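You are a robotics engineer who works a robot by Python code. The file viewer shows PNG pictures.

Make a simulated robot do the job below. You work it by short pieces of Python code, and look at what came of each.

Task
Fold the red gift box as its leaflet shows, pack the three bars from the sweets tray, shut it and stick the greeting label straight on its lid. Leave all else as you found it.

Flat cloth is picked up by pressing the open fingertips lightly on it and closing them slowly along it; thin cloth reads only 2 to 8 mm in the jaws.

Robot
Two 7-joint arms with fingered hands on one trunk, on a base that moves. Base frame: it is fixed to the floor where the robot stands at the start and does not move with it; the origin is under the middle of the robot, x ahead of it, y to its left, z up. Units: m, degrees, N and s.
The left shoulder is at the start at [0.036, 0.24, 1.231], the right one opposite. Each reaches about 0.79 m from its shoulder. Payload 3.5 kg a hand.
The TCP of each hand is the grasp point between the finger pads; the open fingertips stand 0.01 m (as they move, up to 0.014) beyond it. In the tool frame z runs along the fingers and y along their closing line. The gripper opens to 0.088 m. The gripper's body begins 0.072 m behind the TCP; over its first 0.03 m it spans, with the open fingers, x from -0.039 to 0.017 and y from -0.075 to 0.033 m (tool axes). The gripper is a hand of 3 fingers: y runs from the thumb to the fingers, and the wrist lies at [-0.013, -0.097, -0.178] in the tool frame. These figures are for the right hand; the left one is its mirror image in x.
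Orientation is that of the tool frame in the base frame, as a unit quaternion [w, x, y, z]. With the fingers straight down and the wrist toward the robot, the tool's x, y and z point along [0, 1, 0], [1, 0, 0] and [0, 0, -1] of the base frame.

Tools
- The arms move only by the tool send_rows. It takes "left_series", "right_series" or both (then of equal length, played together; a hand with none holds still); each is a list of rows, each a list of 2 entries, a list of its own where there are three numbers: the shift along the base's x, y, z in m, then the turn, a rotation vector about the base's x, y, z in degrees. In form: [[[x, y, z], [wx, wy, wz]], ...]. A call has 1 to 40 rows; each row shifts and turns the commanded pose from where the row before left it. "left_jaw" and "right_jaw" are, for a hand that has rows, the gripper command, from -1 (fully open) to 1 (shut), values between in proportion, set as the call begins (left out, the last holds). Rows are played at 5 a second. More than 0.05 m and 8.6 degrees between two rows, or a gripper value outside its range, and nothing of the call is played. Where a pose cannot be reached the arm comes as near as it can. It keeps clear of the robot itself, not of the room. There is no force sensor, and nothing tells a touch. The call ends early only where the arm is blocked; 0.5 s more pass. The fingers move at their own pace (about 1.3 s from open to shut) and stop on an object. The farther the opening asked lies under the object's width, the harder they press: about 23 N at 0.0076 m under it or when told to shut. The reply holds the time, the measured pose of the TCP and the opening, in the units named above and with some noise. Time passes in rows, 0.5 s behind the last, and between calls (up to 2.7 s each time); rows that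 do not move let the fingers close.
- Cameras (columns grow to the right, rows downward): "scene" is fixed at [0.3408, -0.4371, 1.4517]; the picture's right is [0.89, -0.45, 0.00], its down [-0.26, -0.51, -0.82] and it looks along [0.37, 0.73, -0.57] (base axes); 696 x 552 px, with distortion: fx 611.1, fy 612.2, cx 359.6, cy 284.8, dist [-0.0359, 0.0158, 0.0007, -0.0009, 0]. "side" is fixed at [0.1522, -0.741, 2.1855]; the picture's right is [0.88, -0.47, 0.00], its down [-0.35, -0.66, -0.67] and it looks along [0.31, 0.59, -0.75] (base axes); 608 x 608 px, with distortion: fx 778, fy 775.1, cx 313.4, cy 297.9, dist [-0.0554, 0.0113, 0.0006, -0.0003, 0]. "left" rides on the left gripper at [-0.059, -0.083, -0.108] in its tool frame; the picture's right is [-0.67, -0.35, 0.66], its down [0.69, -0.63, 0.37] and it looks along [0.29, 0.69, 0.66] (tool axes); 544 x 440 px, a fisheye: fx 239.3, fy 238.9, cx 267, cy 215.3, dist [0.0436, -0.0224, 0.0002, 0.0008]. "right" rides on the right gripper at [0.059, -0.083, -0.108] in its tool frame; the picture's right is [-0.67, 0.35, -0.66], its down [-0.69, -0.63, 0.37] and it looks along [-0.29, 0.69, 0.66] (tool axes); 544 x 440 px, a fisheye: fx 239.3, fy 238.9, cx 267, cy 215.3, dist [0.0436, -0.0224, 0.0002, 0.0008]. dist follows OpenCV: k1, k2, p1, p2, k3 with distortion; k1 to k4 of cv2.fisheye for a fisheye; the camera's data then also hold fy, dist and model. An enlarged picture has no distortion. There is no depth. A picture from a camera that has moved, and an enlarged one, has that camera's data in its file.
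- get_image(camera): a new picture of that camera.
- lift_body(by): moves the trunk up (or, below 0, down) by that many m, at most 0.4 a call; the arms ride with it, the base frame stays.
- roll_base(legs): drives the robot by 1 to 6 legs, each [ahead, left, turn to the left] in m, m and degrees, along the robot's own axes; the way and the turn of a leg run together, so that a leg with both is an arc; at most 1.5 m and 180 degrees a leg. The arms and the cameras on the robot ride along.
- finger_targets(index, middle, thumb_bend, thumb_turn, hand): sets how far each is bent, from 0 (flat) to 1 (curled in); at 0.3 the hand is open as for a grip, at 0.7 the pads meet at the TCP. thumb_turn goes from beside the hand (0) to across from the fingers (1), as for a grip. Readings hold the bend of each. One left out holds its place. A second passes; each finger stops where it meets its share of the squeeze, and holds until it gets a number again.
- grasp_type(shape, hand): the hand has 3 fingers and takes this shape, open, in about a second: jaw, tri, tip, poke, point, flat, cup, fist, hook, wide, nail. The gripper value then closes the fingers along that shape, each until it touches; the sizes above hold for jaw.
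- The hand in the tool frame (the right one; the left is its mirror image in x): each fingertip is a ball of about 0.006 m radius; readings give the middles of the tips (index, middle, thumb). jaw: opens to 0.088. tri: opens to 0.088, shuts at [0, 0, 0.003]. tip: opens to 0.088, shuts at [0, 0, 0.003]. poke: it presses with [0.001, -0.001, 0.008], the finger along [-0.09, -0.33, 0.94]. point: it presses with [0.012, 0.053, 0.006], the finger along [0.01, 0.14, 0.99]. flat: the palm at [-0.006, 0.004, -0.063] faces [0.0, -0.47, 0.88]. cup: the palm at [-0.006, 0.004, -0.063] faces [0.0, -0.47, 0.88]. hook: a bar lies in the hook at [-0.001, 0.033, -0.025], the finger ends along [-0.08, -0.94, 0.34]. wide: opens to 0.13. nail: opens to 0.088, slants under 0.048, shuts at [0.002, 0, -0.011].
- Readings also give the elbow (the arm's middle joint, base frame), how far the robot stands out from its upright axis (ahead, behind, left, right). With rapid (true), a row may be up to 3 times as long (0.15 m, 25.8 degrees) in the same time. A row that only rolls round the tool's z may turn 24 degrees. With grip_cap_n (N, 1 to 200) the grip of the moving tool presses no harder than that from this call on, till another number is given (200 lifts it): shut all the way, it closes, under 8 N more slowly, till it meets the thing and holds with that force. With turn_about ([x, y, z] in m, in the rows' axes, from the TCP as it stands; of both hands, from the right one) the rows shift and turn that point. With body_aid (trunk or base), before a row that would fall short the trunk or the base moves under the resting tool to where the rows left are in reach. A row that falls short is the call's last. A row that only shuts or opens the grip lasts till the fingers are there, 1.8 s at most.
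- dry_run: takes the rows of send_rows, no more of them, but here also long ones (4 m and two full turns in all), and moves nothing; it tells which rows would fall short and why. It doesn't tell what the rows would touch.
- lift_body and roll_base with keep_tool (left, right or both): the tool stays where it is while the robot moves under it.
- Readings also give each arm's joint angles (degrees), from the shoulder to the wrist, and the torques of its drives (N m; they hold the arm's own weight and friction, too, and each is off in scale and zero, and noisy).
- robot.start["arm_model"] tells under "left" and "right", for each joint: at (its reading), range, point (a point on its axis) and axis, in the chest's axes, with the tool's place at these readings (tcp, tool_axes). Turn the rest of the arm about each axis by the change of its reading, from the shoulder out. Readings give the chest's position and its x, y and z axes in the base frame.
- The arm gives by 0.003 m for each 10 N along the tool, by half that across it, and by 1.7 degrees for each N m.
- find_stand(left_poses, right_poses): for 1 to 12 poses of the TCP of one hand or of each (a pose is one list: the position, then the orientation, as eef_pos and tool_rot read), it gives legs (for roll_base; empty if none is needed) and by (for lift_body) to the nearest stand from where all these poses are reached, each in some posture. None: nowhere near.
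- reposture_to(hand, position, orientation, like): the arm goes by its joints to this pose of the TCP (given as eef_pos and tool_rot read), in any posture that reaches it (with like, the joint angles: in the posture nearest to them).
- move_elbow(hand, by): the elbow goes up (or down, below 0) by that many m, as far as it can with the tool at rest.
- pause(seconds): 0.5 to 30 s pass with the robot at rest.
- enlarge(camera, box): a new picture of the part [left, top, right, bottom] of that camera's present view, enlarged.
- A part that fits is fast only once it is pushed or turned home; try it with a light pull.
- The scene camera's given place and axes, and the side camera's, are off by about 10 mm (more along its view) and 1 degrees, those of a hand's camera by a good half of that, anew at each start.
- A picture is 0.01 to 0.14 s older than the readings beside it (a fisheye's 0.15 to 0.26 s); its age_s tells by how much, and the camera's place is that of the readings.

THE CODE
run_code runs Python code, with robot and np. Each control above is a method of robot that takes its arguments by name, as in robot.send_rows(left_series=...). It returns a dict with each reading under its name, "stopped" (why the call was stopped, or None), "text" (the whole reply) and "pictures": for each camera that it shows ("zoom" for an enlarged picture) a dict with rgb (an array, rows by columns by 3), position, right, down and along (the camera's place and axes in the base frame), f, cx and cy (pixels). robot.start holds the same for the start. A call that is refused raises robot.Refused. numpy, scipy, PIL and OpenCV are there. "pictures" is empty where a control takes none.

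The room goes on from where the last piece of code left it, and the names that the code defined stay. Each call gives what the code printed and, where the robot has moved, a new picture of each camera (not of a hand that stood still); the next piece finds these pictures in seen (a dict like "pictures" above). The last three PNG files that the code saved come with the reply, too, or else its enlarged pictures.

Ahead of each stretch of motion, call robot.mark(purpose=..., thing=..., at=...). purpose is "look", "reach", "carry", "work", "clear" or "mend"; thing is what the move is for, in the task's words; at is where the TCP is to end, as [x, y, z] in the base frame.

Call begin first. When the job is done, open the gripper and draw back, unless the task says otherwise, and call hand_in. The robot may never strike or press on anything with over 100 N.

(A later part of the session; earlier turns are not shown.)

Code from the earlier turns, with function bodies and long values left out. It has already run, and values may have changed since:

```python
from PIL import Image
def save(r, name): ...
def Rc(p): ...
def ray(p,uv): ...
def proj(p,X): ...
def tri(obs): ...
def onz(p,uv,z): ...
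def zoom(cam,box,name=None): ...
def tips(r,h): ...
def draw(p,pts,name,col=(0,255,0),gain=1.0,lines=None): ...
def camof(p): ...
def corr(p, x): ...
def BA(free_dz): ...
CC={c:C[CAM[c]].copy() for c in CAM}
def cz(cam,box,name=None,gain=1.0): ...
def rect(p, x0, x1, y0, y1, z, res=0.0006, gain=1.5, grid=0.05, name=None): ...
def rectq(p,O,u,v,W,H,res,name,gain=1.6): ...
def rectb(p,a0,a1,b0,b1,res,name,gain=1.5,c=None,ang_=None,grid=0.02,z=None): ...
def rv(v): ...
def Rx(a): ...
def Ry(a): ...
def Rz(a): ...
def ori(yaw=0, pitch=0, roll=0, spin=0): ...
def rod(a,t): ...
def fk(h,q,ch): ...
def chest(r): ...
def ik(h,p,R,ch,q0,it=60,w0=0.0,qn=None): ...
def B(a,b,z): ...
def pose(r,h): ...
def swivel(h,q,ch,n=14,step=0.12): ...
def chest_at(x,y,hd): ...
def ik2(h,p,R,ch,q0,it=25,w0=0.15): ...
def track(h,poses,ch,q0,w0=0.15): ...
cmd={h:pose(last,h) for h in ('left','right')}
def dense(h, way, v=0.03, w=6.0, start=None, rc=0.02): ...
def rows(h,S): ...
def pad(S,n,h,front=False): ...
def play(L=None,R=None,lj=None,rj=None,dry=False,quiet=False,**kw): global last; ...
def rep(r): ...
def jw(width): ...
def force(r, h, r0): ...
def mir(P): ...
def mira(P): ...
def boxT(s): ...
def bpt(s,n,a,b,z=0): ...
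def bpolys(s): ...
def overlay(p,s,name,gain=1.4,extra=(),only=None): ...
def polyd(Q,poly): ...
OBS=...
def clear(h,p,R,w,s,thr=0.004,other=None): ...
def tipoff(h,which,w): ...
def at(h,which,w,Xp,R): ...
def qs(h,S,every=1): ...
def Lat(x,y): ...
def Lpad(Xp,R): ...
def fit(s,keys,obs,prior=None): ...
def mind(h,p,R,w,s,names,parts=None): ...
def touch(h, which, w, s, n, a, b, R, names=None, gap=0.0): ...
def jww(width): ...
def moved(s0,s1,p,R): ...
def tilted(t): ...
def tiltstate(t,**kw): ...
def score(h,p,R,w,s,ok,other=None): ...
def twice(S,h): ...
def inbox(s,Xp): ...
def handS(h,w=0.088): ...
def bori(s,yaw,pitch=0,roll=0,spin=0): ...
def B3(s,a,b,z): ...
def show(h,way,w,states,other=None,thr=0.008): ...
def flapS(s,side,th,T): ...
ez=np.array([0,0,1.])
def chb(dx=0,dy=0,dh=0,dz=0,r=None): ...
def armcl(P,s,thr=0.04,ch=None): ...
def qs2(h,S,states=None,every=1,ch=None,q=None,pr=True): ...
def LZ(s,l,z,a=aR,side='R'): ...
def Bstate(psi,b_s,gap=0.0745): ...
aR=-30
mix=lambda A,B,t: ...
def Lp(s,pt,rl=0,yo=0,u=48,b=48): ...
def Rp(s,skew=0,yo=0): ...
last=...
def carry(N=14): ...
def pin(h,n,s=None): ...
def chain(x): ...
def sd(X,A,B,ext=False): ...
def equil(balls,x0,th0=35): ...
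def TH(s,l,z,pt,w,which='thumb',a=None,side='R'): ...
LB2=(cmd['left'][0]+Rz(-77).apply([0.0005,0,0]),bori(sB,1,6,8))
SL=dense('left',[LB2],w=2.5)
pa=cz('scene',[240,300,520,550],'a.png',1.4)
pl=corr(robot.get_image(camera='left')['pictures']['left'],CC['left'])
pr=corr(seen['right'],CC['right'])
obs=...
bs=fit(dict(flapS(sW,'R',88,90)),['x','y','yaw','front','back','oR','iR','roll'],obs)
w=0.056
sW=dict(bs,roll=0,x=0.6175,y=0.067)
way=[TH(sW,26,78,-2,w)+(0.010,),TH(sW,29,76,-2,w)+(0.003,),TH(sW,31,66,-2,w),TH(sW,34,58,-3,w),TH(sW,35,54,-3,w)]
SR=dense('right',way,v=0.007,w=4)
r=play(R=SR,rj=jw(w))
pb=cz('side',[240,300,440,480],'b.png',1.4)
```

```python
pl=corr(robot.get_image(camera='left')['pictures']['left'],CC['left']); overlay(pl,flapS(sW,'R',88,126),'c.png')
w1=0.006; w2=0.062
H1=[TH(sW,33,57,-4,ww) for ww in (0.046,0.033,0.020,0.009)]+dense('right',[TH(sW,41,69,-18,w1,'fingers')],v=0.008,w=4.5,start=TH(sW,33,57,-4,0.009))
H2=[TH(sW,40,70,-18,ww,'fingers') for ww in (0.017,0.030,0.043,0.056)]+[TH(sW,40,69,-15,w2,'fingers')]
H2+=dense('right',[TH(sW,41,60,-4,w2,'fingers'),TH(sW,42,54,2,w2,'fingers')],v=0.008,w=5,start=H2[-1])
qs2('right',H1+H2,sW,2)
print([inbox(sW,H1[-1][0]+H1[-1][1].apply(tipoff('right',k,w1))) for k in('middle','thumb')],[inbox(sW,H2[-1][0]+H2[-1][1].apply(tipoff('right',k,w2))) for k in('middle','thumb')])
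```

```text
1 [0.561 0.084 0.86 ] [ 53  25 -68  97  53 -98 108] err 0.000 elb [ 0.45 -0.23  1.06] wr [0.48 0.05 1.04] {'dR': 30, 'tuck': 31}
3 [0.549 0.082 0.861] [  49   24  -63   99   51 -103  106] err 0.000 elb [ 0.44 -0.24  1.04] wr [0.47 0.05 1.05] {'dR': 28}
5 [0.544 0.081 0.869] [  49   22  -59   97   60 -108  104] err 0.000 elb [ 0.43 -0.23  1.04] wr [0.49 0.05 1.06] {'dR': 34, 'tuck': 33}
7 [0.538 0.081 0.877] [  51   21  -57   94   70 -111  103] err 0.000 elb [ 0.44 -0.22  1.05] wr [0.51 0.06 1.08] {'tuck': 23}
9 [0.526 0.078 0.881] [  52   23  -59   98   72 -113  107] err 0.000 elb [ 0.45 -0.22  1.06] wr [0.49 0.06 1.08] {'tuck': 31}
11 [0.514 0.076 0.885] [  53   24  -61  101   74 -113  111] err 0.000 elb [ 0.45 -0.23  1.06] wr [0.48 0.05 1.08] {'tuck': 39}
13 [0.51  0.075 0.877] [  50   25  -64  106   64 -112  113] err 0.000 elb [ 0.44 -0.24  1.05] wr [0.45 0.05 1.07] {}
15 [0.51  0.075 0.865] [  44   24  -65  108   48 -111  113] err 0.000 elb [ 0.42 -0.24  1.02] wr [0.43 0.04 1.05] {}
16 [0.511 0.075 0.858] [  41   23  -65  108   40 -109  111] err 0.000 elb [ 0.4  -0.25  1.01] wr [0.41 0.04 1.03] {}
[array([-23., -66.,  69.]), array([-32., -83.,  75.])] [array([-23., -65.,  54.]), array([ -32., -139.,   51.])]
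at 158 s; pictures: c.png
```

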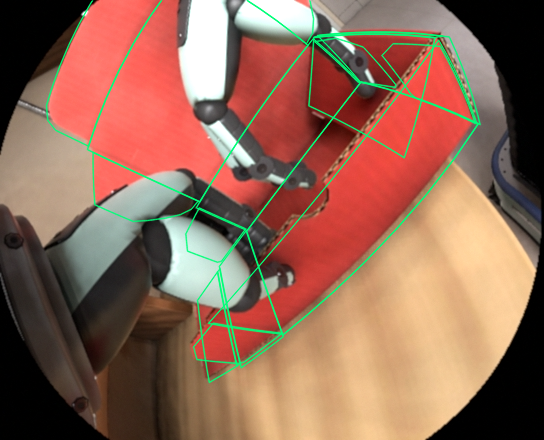

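```python
H1=[TH(sW,35,z,-4,ww) for ww,z in ((0.048,57),(0.040,59),(0.032,60),(0.024,61),(0.016,61),(0.008,62))]
H1+=dense('right',[TH(sW,41,69,-18,w1,'fingers')],v=0.008,w=5,start=H1[-1])
robot.mark(purpose='work',thing='right inner flap of the red gift box',at=[round(float(x),3) for x in H2[-1][0]])
r=play(R=H1,rj=jw(w1)); print(r['right_bend'],[inbox(sW,t) for t in tips(last,'right')])
pl=corr(robot.get_image(camera='left')['pictures']['left'],CC['left']); Image.fromarray(np.clip(pl['rgb']*1.4,0,255).astype(np.uint8)).save('c.png')
```

```text
left p [0.6449 0.1413 0.8526] err mm [-0.1 -1.3 -0.6] deg [-0.1  0.1 -0. ] w 0.0 elb [0.3345, 0.3418, 1.07] q [ 55  20 -46  56 104 -66 -52]
right p [0.5365 0.0814 0.8776] err mm [-1.8  0.2  0.9] deg [-0.1  0.  -0.1] w 0.0048 elb [0.4757, -0.2267, 1.1026] q [  62   28  -70   96   76 -101  109]
[0.68, 0.67, 0.68, 1.0] [array([-39., -68.,  70.]), array([-23., -68.,  69.]), array([-32., -85.,  75.])]
at 160 s; pictures: scene, right, side, c.png
```

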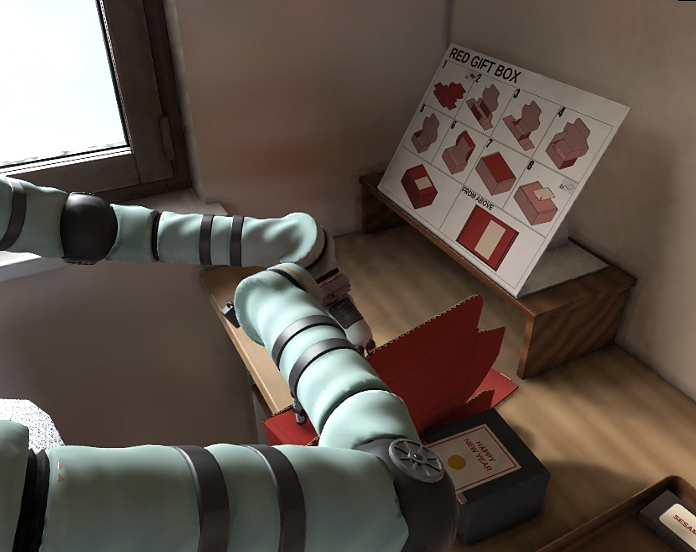

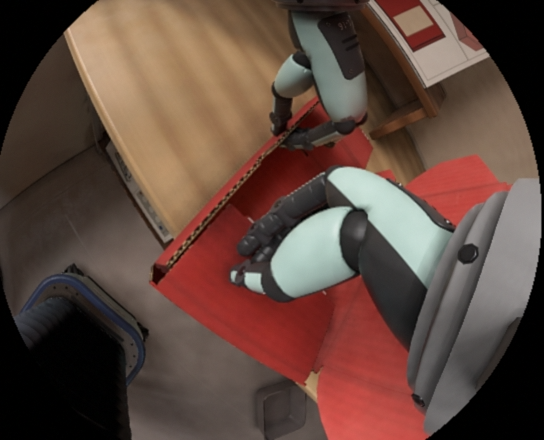

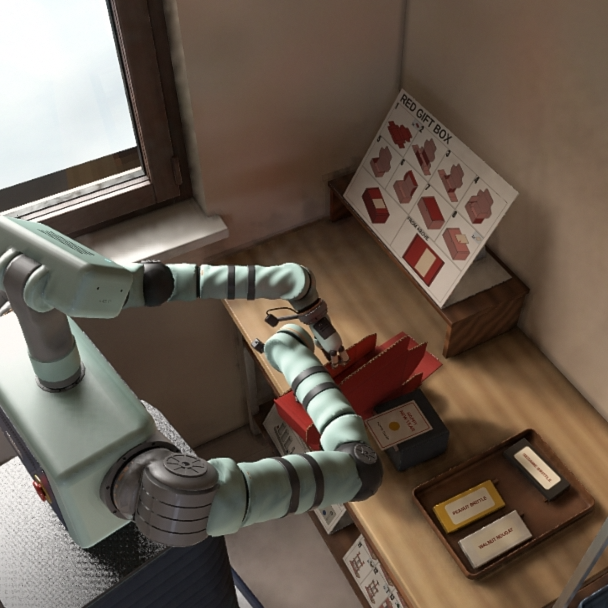

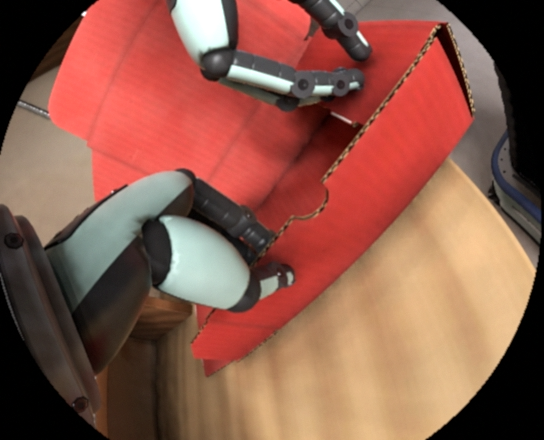

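```python
H2=[TH(sW,39,70,-18,ww,'fingers') for ww in (0.019,0.032,0.045,0.057)]+[TH(sW,40,69,-15,w2,'fingers')]
H2+=dense('right',[TH(sW,41,60,-4,w2,'fingers'),TH(sW,42,54,2,w2,'fingers')],v=0.008,w=5,start=H2[-1])
r=play(R=H2,rj=jw(w2)); print(r['right_bend'],[inbox(sW,t) for t in tips(last,'right')])
pl=corr(robot.get_image(camera='left')['pictures']['left'],CC['left']); Image.fromarray(np.clip(pl['rgb']*1.4,0,255).astype(np.uint8)).save('c.png')
```

```text
left p [0.6452 0.1414 0.8525] err mm [ 0.2 -1.2 -0.7] deg [-0.3  0.1  0.1] w 0.0 elb [0.3387, 0.3403, 1.0705] q [ 55  20 -46  56 104 -66 -52]
right p [0.5099 0.0756 0.8591] err mm [-0.7  0.9  1.4] deg [ 0.  -0.2 -0.3] w 0.0644 elb [0.4525, -0.2425, 1.0695] q [  55   28  -79  110   48 -106  126]
[0.42, 0.41, 0.41, 0.99] [array([-38., -66.,  54.]), array([-23., -65.,  55.]), array([ -33., -140.,   52.])]
at 163 s; pictures: scene, right, side, c.png
```

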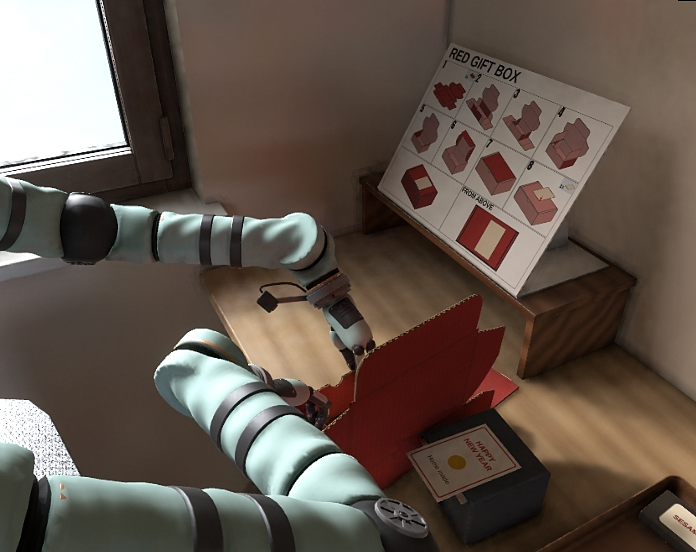

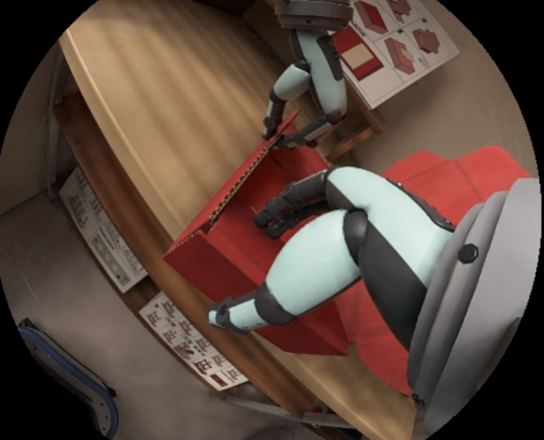

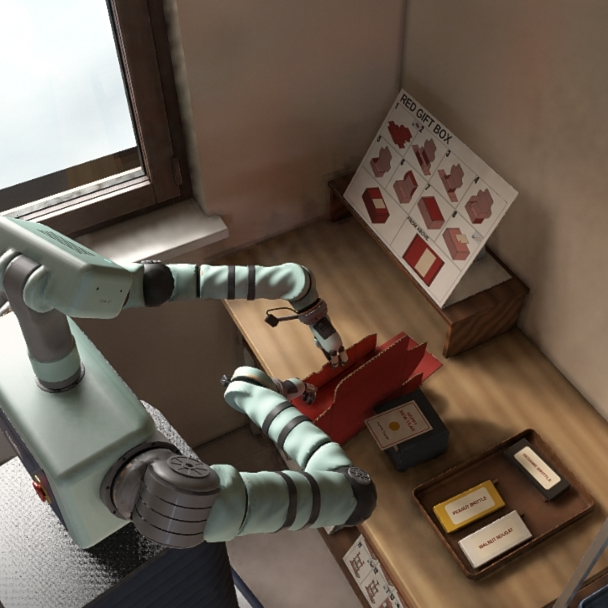

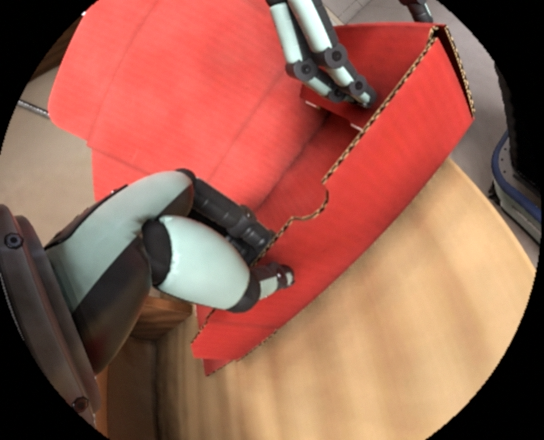

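```python
def TC(s,l,z,pt,a=None,side='R'):
    R_=bori(s,90 if side=='R' else -90,pt); return (LZ(s,l,z,aR if a is None else a,side)-R_.apply([0,0,0.003]),R_)
H3=[TC(sW,7,52,1),TC(sW,10,50,0),TC(sW,12,47,-2),TC(sW,12.5,45,-4)]
r=play(R=H3,rj=jw(0.028)); print(r['right_bend'],[inbox(sW,t) for t in tips(last,'right')])
H4=[TC(sW,10,41,-6),TC(sW,8,37,-8),TC(sW,6,34,-8),TC(sW,4.5,32,-8),TC(sW,3.5,31,-6),TC(sW,3.3,30,-4),TC(sW,3.3,30,-3)]
if not r['stopped']:
    r=play(R=H4,rj=1); print(r['right_bend'],[inbox(sW,t) for t in tips(last,'right')])
pl=corr(robot.get_image(camera='left')['pictures']['left'],CC['left']); Image.fromarray(np.clip(pl['rgb']*1.4,0,255).astype(np.uint8)).save('c.png')
pz=cz('left',[300,0,480,150],'d.png',1.6)
```

```text
left p [0.645  0.1412 0.8524] err mm [ 0.  -1.4 -0.8] deg [-0.3  0.1  0.1] w 0.0 elb [0.3355, 0.3434, 1.0726] q [ 55  20 -46  56 104 -66 -52]
right p [0.5187 0.0757 0.8519] err mm [-0.1  1.2  1.9] deg [-0.1 -0.2  0.2] w 0.0385 elb [0.4556, -0.2398, 1.0775] q [  56   28  -78  105   54 -101  120]
[0.53, 0.52, 0.53, 1.0] [array([-36., -70.,  45.]), array([-22., -69.,  45.]), array([ -31., -120.,   50.])]
left p [0.6441 0.142  0.8548] err mm [-0.9 -0.6  1.6] deg [-0.2 -0.   0.1] w 0.0 elb [0.337, 0.3397, 1.0704] q [ 55  20 -46  56 104 -66 -52]
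right p [0.5111 0.0733 0.8398] err mm [1.3 0.9 4.8] deg [-0.  -0.1  0.1] w 0.0219 elb [0.4537, -0.2434, 1.0709] q [  55   28  -79  106   51 -100  122]
[0.63, 0.62, 0.61, 1.0] [array([-35., -87.,  35.]), array([-21., -86.,  35.]), array([ -31., -114.,   38.])]
at 166 s; pictures: scene, right, side, c.png, d.png
```

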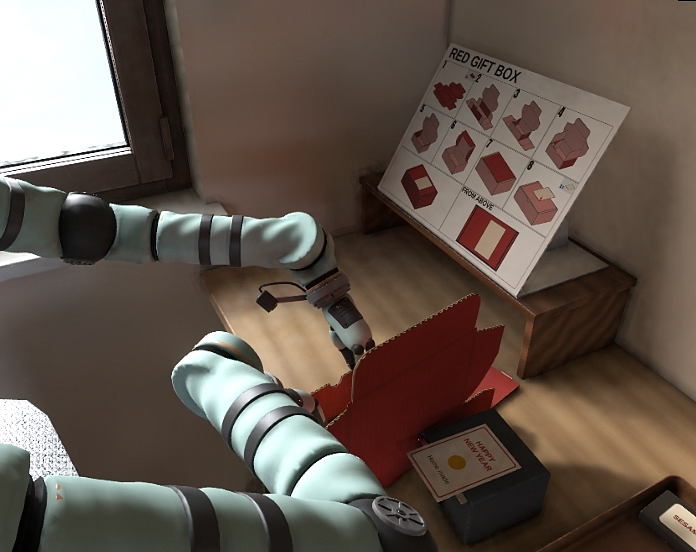

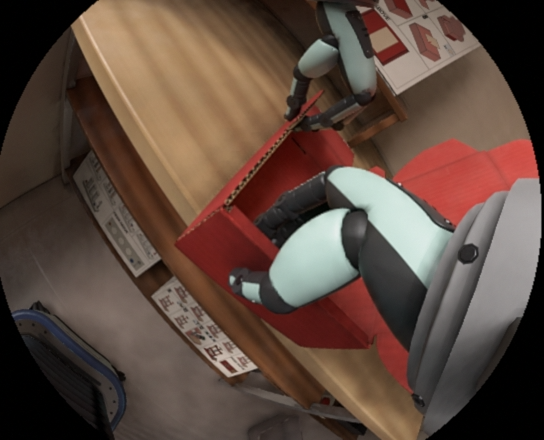

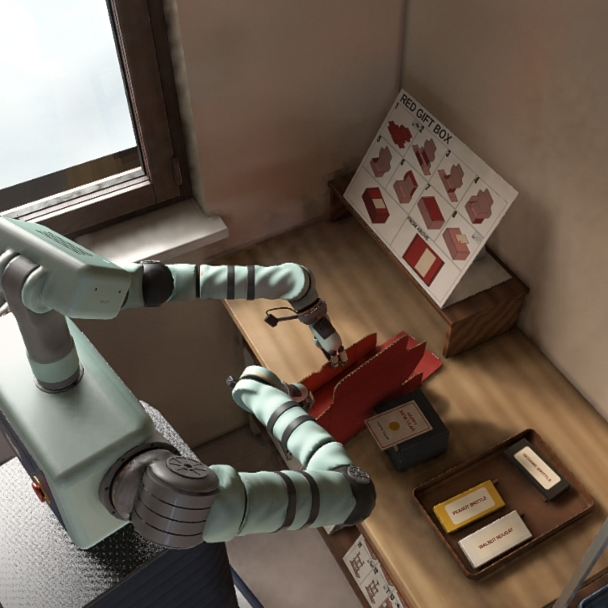

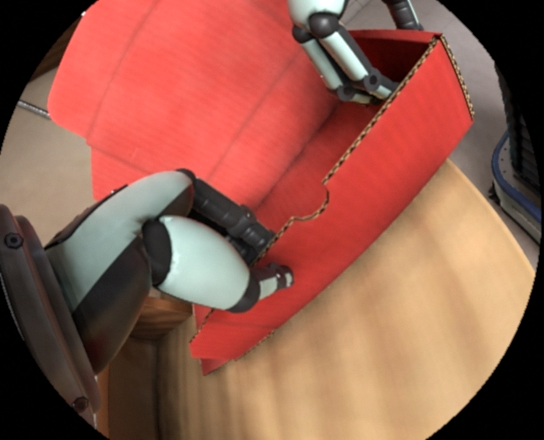

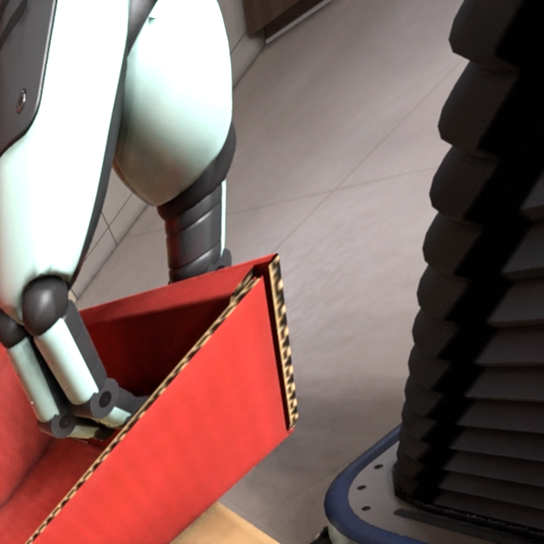

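```python
last=robot.pause(seconds=0.5); rep(last); print(last['right_bend'],[inbox(sW,t) for t in tips(last,'right')],last['right_fingertips'])
pz=cz('right',[150,150,400,360],'d.png',1.6); pz2=cz('left',[300,0,480,150],'e.png',1.8)
```

```text
left p [0.644  0.142  0.8548] err mm [-1.  -0.6  1.6] deg [-0.2 -0.   0.1] w 0.0 elb [0.3357, 0.3419, 1.0713] q [ 55  20 -46  56 104 -66 -52]
right p [0.5109 0.073  0.8399] err mm [1.1 0.6 4.9] deg [ 0.2 -0.5 -0. ] w 0.0208 elb [0.4537, -0.2438, 1.0696] q [  55   28  -79  106   51 -100  122]
[0.63, 0.62, 0.61, 1.0] [array([-34., -88.,  35.]), array([-21., -87.,  35.]), array([ -30., -114.,   38.])] [[0.0041, 0.0147, 0.0018], [-0.0096, 0.0158, 0.0025], [0.0, -0.0119, 0.0006]]
at 167 s; pictures: scene, side, d.png, e.png
```

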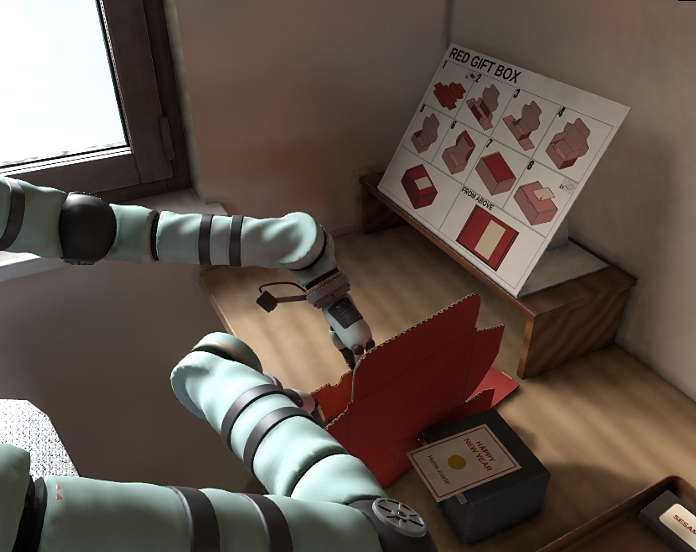

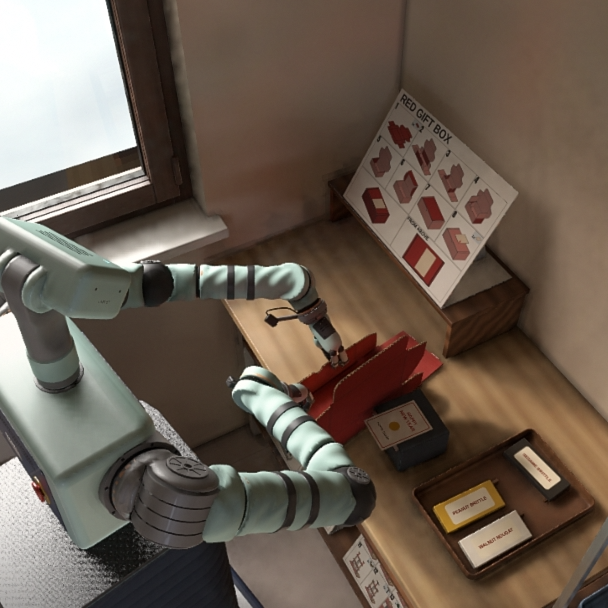

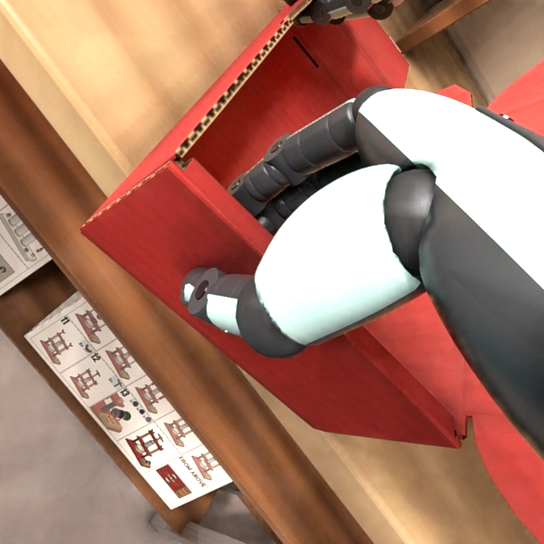

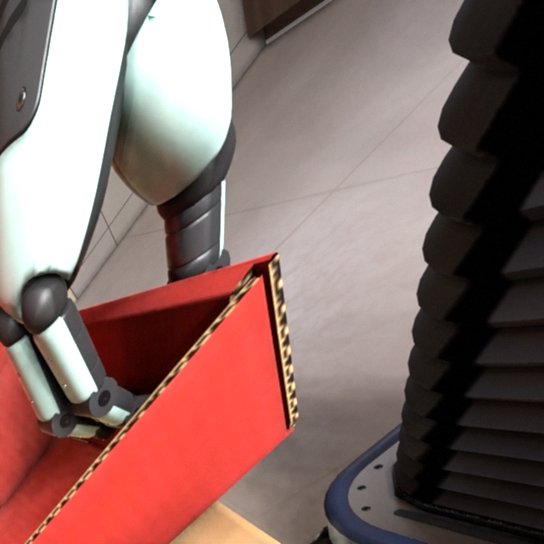

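```python
S=[TC(sW,3.8,33,-1),TC(sW,4,36,2),TC(sW,4,37.5,5),TC(sW,4,38,7),TC(sW,4,38,7)]
r=play(R=S); print(r['right_bend'],[inbox(sW,t) for t in tips(last,'right')],last['right_fingertips'])
pz2=cz('left',[300,0,480,150],'e.png',1.8)
```

```text
left p [0.6451 0.1419 0.8549] err mm [ 0.1 -0.7  1.7] deg [-0.1  0.   0.1] w 0.0 elb [0.3357, 0.3419, 1.0713] q [ 55  20 -46  56 104 -66 -52]
right p [0.5088 0.0728 0.8425] err mm [-1.2  0.3 -0.5] deg [ 0.1  0.2 -0. ] w 0.0134 elb [0.4456, -0.2459, 1.0588] q [  52   28  -82  109   39 -105  128]
[0.7, 0.7, 0.65, 1.0] [array([-38., -95.,  40.]), array([-21., -95.,  41.]), array([ -30., -112.,   39.])] [[0.0069, 0.009, 0.0017], [-0.0098, 0.0091, 0.001], [-0.0002, -0.0075, 0.0008]]
at 168 s; pictures: scene, right, side, e.png
```

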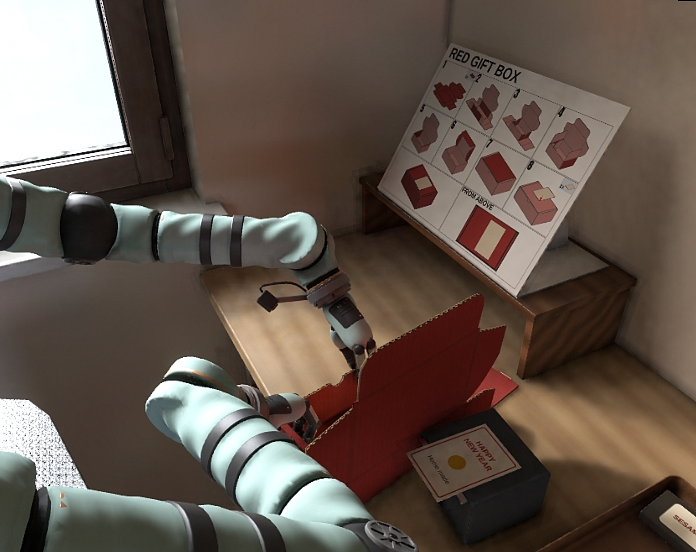

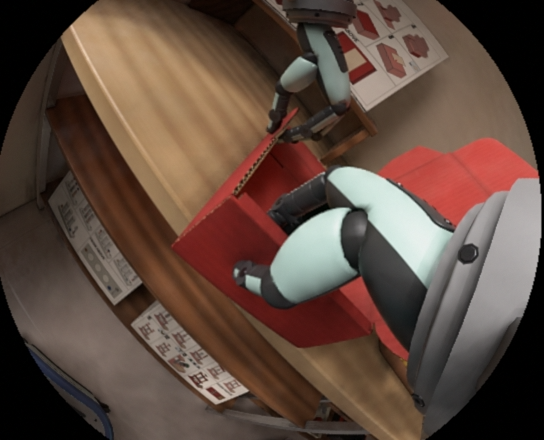

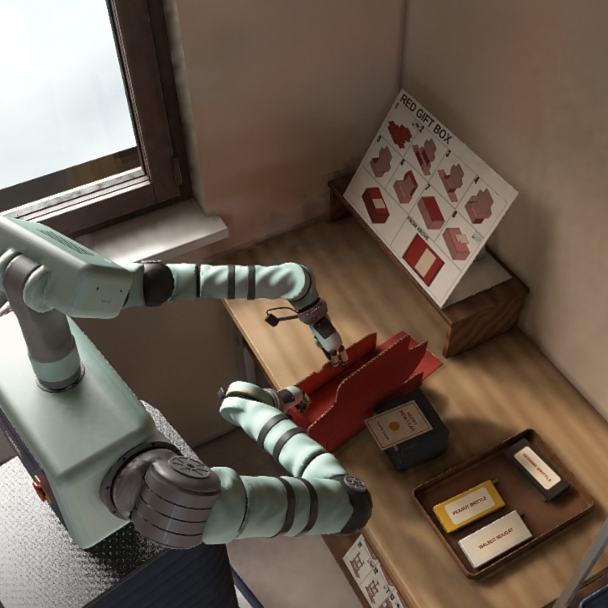

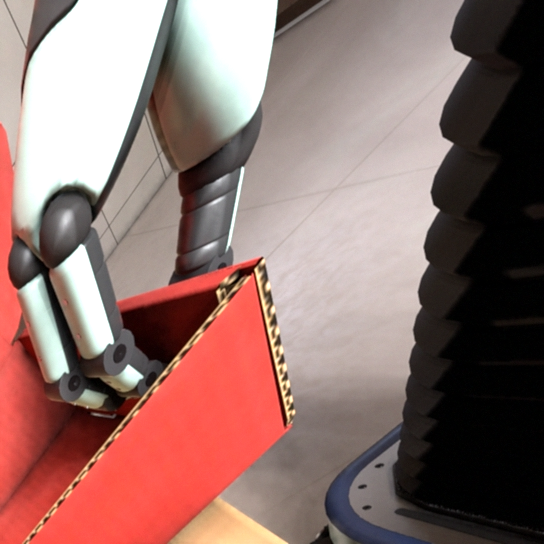

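```python
pz2=cz('left',[315,65,405,140],'e.png',2.6)
overlay(pz2,flapS(sW,'R',90,180),'f.png',2.6,extra=[B3(sW,22,-100.5,1.35),B3(sW,51,-100.5,1.35)],only=['iR','floor'])
```

```text
at 168 s; pictures: e.png, f.png
```

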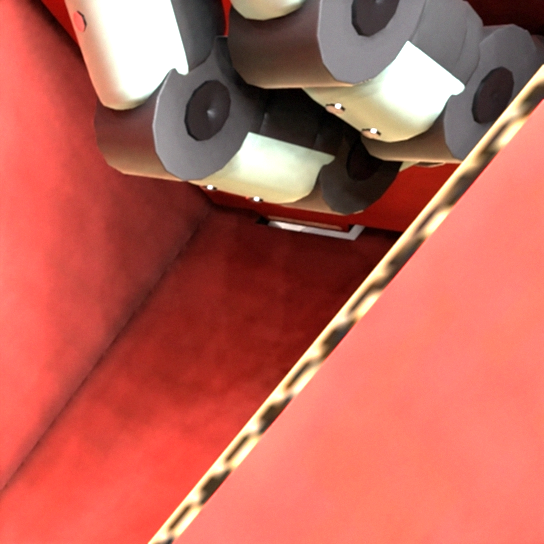

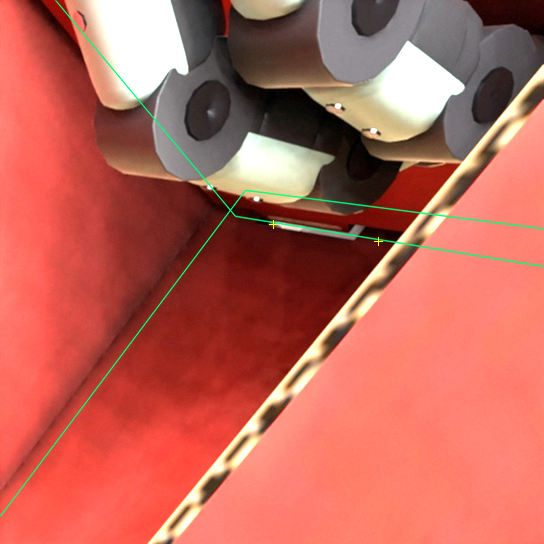

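```python
r=play(R=[TC(sW,4,37,2),TC(sW,4,36,-3)],quiet=True)
r=play(R=[TC(sW,5,36,-3),TC(sW,6,36,-3)],rj=jw(0.024)); print(r['right_bend'],[inbox(sW,t) for t in tips(last,'right')])
pz2=cz('left',[315,65,405,140],'e.png',2.6); pz3=cz('left',[300,0,480,150],'f.png',1.8)
```

```text
left p [0.6446 0.1414 0.855 ] err mm [-0.4 -1.2  1.8] deg [-0.1  0.1  0.1] w 0.0 elb [0.3357, 0.3419, 1.0713] q [ 55  20 -46  56 104 -66 -52]
right p [0.5122 0.0728 0.8403] err mm [-0.3 -0.2 -0.7] deg [0.1 0.  0. ] w 0.0188 elb [0.4533, -0.2426, 1.0719] q [  55   28  -79  106   51 -100  122]
[0.67, 0.67, 0.61, 1.0] [array([-34., -89.,  36.]), array([-21., -89.,  37.]), array([ -29., -115.,   38.])]
at 170 s; pictures: scene, right, side, e.png, f.png
```

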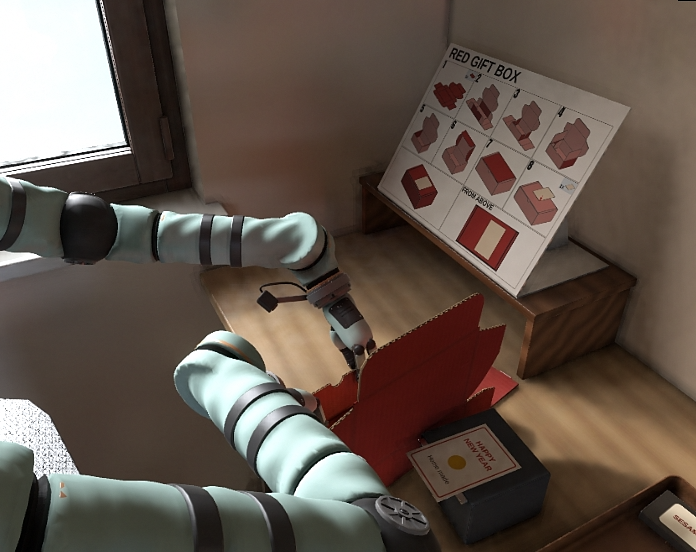

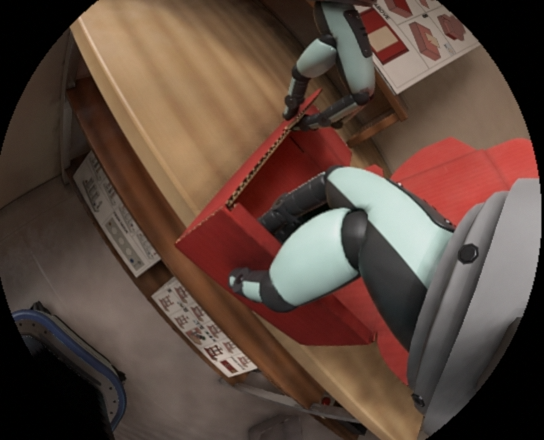

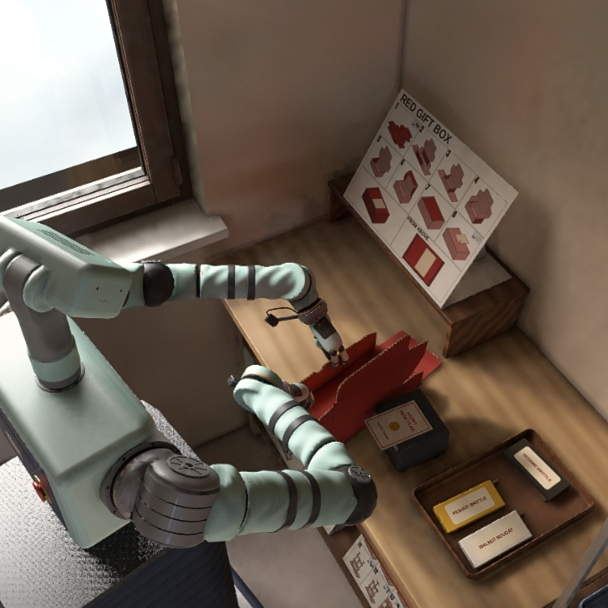

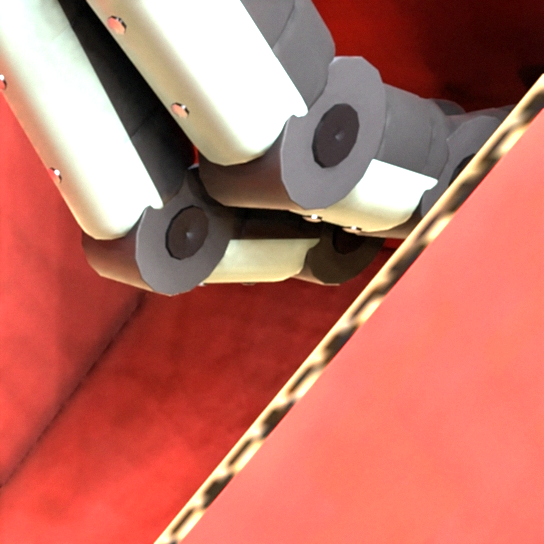

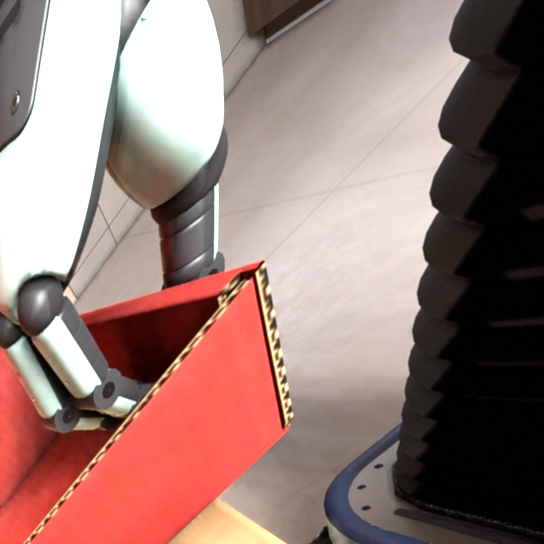

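```python
S=dense('right',[TC(sW,8,60,0),TC(sW,10,98,4)],v=0.018)
robot.mark(purpose='clear',thing='right side wall of the red gift box',at=[round(float(x),3) for x in S[-1][0]])
r=play(R=S,rj=jw(0.05))
pz2=cz('left',[300,20,440,140],'e.png',2.4); pz3=cz('right',[170,170,380,380],'f.png',1.8)
```

```text
left p [0.6443 0.1428 0.853 ] err mm [-0.7  0.2 -0.2] deg [-0.1  0.1  0.1] w 0.0 elb [0.3357, 0.3419, 1.0713] q [ 55  20 -46  56 104 -66 -52]
right p [0.5165 0.0744 0.9032] err mm [0.5 0.5 0.2] deg [-0.1  0.2  0. ] w 0.0483 elb [0.4646, -0.2449, 1.0895] q [  58   30  -76  115   55 -113  128]
at 171 s; pictures: scene, right, side, e.png, f.png
```

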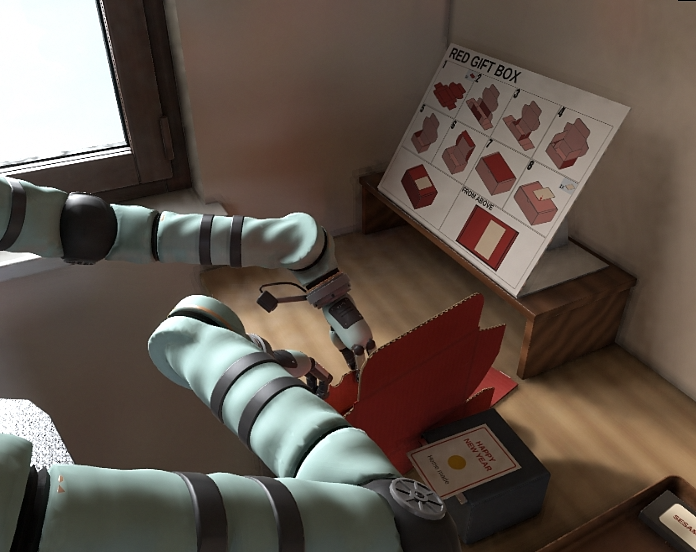

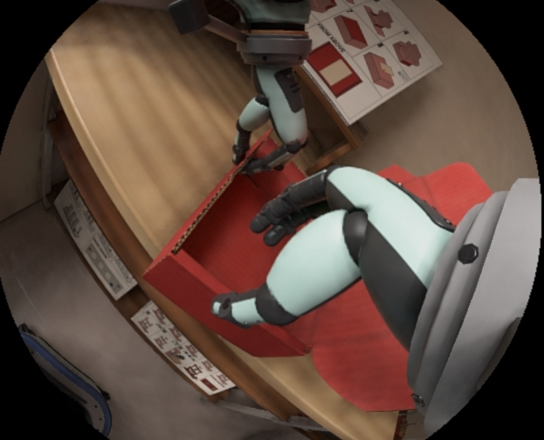

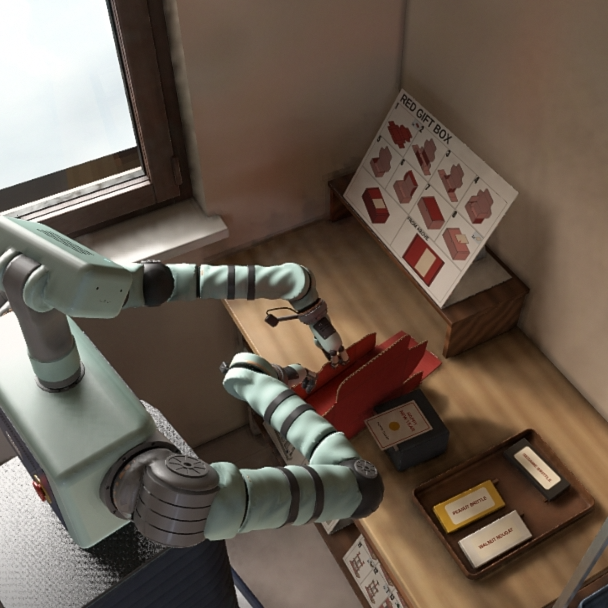

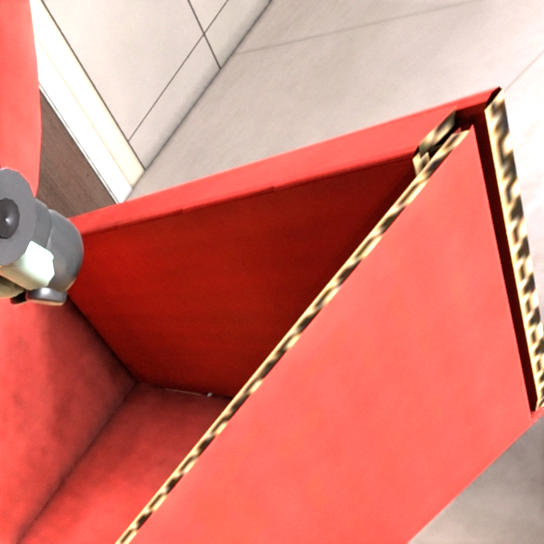

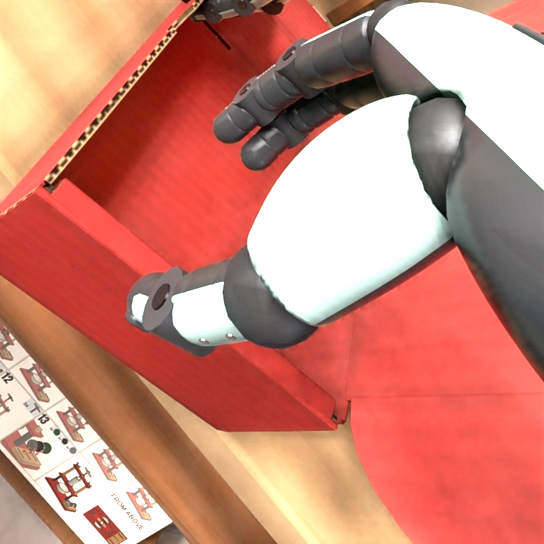

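```python
sL0=dict(flapS(sW,'R',90,180),eFR=90,eBR=90,front=90,back=86,x=0.6175,y=0.0675,yaw=-76.9,lid=0)
pl=corr(robot.get_image(camera='left')['pictures']['left'],CC['left'])
print(pin('left','front',sL0))
sT=dict(sL0,x=0.580,y=0.125,yaw=18,front=87,back=85)
from scipy.interpolate import PchipInterpolator as Pch
tt=[0,0.22,0.6,1]; cx=Pch(tt,[sL0['x'],0.603,0.587,sT['x']]); cy=Pch(tt,[sL0['y'],0.125,0.142,sT['y']]); cyaw=Pch(tt,[sL0['yaw'],-66,-22,sT['yaw']])
N=19; SL=[];SR=[];sts=[]
RP=(B3(sT,-12,-42,0)*[1,1,0]+[0,0,0.8055],bori(sT,45,-2))
r0p,r0R=cmd['right']
for t in np.linspace(0,1,N+1)[1:]:
    e=t*t*(3-2*t)*0.4+0.6*t
    s=dict(sL0,x=float(cx(e)),y=float(cy(e)),yaw=float(cyaw(e))); sts.append(s)
    SL.append(moved(sL0,s,*cmd['left']))
    k=np.clip((e-0.15)/0.85,0,1); SR.append((r0p+(RP[0]+ez*0.1-r0p)*k+np.array([-0.0,0.03,0])*np.sin(np.pi*e),mix(r0R,RP[1],k)))
    P_=np.concatenate([np.linspace(Pn[i],Pn[(i+1)%len(Pn)],16) for n,Pn in bpolys(s).items() for i in range(len(Pn))])
    if round(t*N)%2==1: print(round(t,2),{n:int(1000*np.linalg.norm(P_-np.clip(P_,*OBS[n]),axis=1).min()) for n in('disp','label','shelf')},clear('right',*SR[-1],0.088,s,0.02,other=(*SL[-1],0.003)))
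qs2('left',SL,sts,4); qs2('right',SR+dense('right',[RP],start=SR[-1]),sts,4)
print(clear('right',*RP,0.088,sT,0.02,other=(*SL[-1],0.003)))
```

```text
[-117.5   44.8    0.7]
0.05 {'disp': 14, 'label': 26, 'shelf': 12} {}
0.16 {'disp': 42, 'label': 51, 'shelf': 19} {}
0.26 {'disp': 61, 'label': 66, 'shelf': 28} {}
0.37 {'disp': 65, 'label': 63, 'shelf': 48} {}
0.47 {'disp': 56, 'label': 44, 'shelf': 89} {'HANDS index-index': 41}
0.58 {'disp': 34, 'label': 21, 'shelf': 142} {'HANDS index-index': 40}
0.68 {'disp': 15, 'label': 25, 'shelf': 194} {'HANDS index-index': 43}
0.79 {'disp': 19, 'label': 32, 'shelf': 221} {'HANDS index-index': 48}
0.89 {'disp': 26, 'label': 39, 'shelf': 207} {'HANDS cam-wrist': 44}
1.0 {'disp': 31, 'label': 44, 'shelf': 191} {'HANDS cam-wrist': 41}
3 [0.623 0.197 0.853] [ 47  29 -42  68  98 -64 -44] err 0.000 elb [0.3  0.39 1.05] wr [0.57 0.3  1.02] {}
7 [0.58  0.216 0.853] [ 38  39 -47  92  69 -52  -3] err 0.000 elb [0.24 0.43 1.05] wr [0.49 0.29 1.02] {}
11 [0.533 0.202 0.853] [ 26  33 -44 109  34 -75  50] err 0.000 elb [0.2  0.41 1.  ] wr [0.42 0.22 1.02] {}
15 [0.51  0.17  0.853] [  20   17  -43  111   19 -100   74] err 0.000 elb [0.18 0.33 0.95] wr [0.4  0.15 1.02] {}
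18 [0.503 0.146 0.853] [  17    6  -43  107   11 -110   82] err 0.000 elb [0.18 0.27 0.94] wr [0.4  0.1  1.02] {}
3 [0.518 0.09  0.903] [  47   23  -64  111   47 -115  115] err 0.000 elb [ 0.43 -0.23  1.03] wr [0.42 0.05 1.07] {}
7 [0.536 0.105 0.904] [  47   23  -59  107   46 -100   91] err 0.000 elb [ 0.43 -0.24  1.04] wr [0.45 0.05 1.08] {}
11 [0.555 0.105 0.904] [ 49  27 -58 103  52 -85  69] err 0.000 elb [ 0.44 -0.25  1.05] wr [0.49 0.03 1.08] {}
15 [0.572 0.091 0.905] [ 52  32 -58  99  63 -74  48] err 0.000 elb [ 0.46 -0.27  1.08] wr [0.53 0.01 1.08] {}
19 [0.582 0.081 0.88 ] [ 52  33 -59  93  68 -66  32] err 0.000 elb [ 0.45 -0.27  1.08] wr [ 0.55 -0.01  1.06] {}
22 [0.582 0.081 0.806] [ 47  28 -61  82  61 -55  24] err 0.000 elb [ 0.43 -0.26  1.04] wr [ 0.55 -0.01  0.99] {}
{'index-floor': -6, 'middle-floor': -6, 'thumb-floor': -5, 'thumb-front': 14, 'thumb-eFR': 19, 'thumb-iR': 16, 'index-table': -6, 'middle-table': -6, 'thumb-table': -2, 'HANDS cam-cam': 26}
at 171 s; pictures: none, as the robot has not moved
```

```python
sT=dict(sT,y=0.133); cy=Pch(tt,[sL0['y'],0.125,0.146,sT['y']])
N=19; SL=[];SR=[];sts=[]
RP=(B3(sT,-12,-42,0)*[1,1,0]+[0,0,0.8055],bori(sT,45,-2))
for t in np.linspace(0,1,N+1)[1:]:
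    e=t*t*(3-2*t)*0.4+0.6*t
    s=dict(sL0,x=float(cx(e)),y=float(cy(e)),yaw=float(cyaw(e))); sts.append(s)
    SL.append(moved(sL0,s,*cmd['left']))
    k=np.clip((e-0.15)/0.85,0,1); SR.append((r0p+(RP[0]+ez*0.1-r0p)*k+np.array([-0.0,0.025,0])*np.sin(np.pi*e),mix(r0R,RP[1],k)))
robot.mark(purpose='carry',thing='red gift box',at=[round(float(x),3) for x in SL[-1][0]])
r=play(L=SL[:9],R=SR[:9])
pb=cz('side',[220,260,460,480],'b.png',1.4); overlay(pb,sts[8],'b.png'); print(sts[8]['yaw'])
```

```text
left p [0.5663 0.2171 0.8541] err mm [ 0.5 -1.8  0.9] deg [ 0.1 -0.1  0. ] w 0.0001 elb [0.2275, 0.4342, 1.0315] q [ 33  39 -44  99  57 -57  13]
right p [0.5388 0.1042 0.9023] err mm [-1.8 -0.4 -1.6] deg [-0.1  0.1 -0.1] w 0.0483 elb [0.4821, -0.2428, 1.1211] q [ 64  32 -78 108  52 -86 101]
-38.21375446189893
at 173 s; pictures: scene, right, left, side, b.png
```

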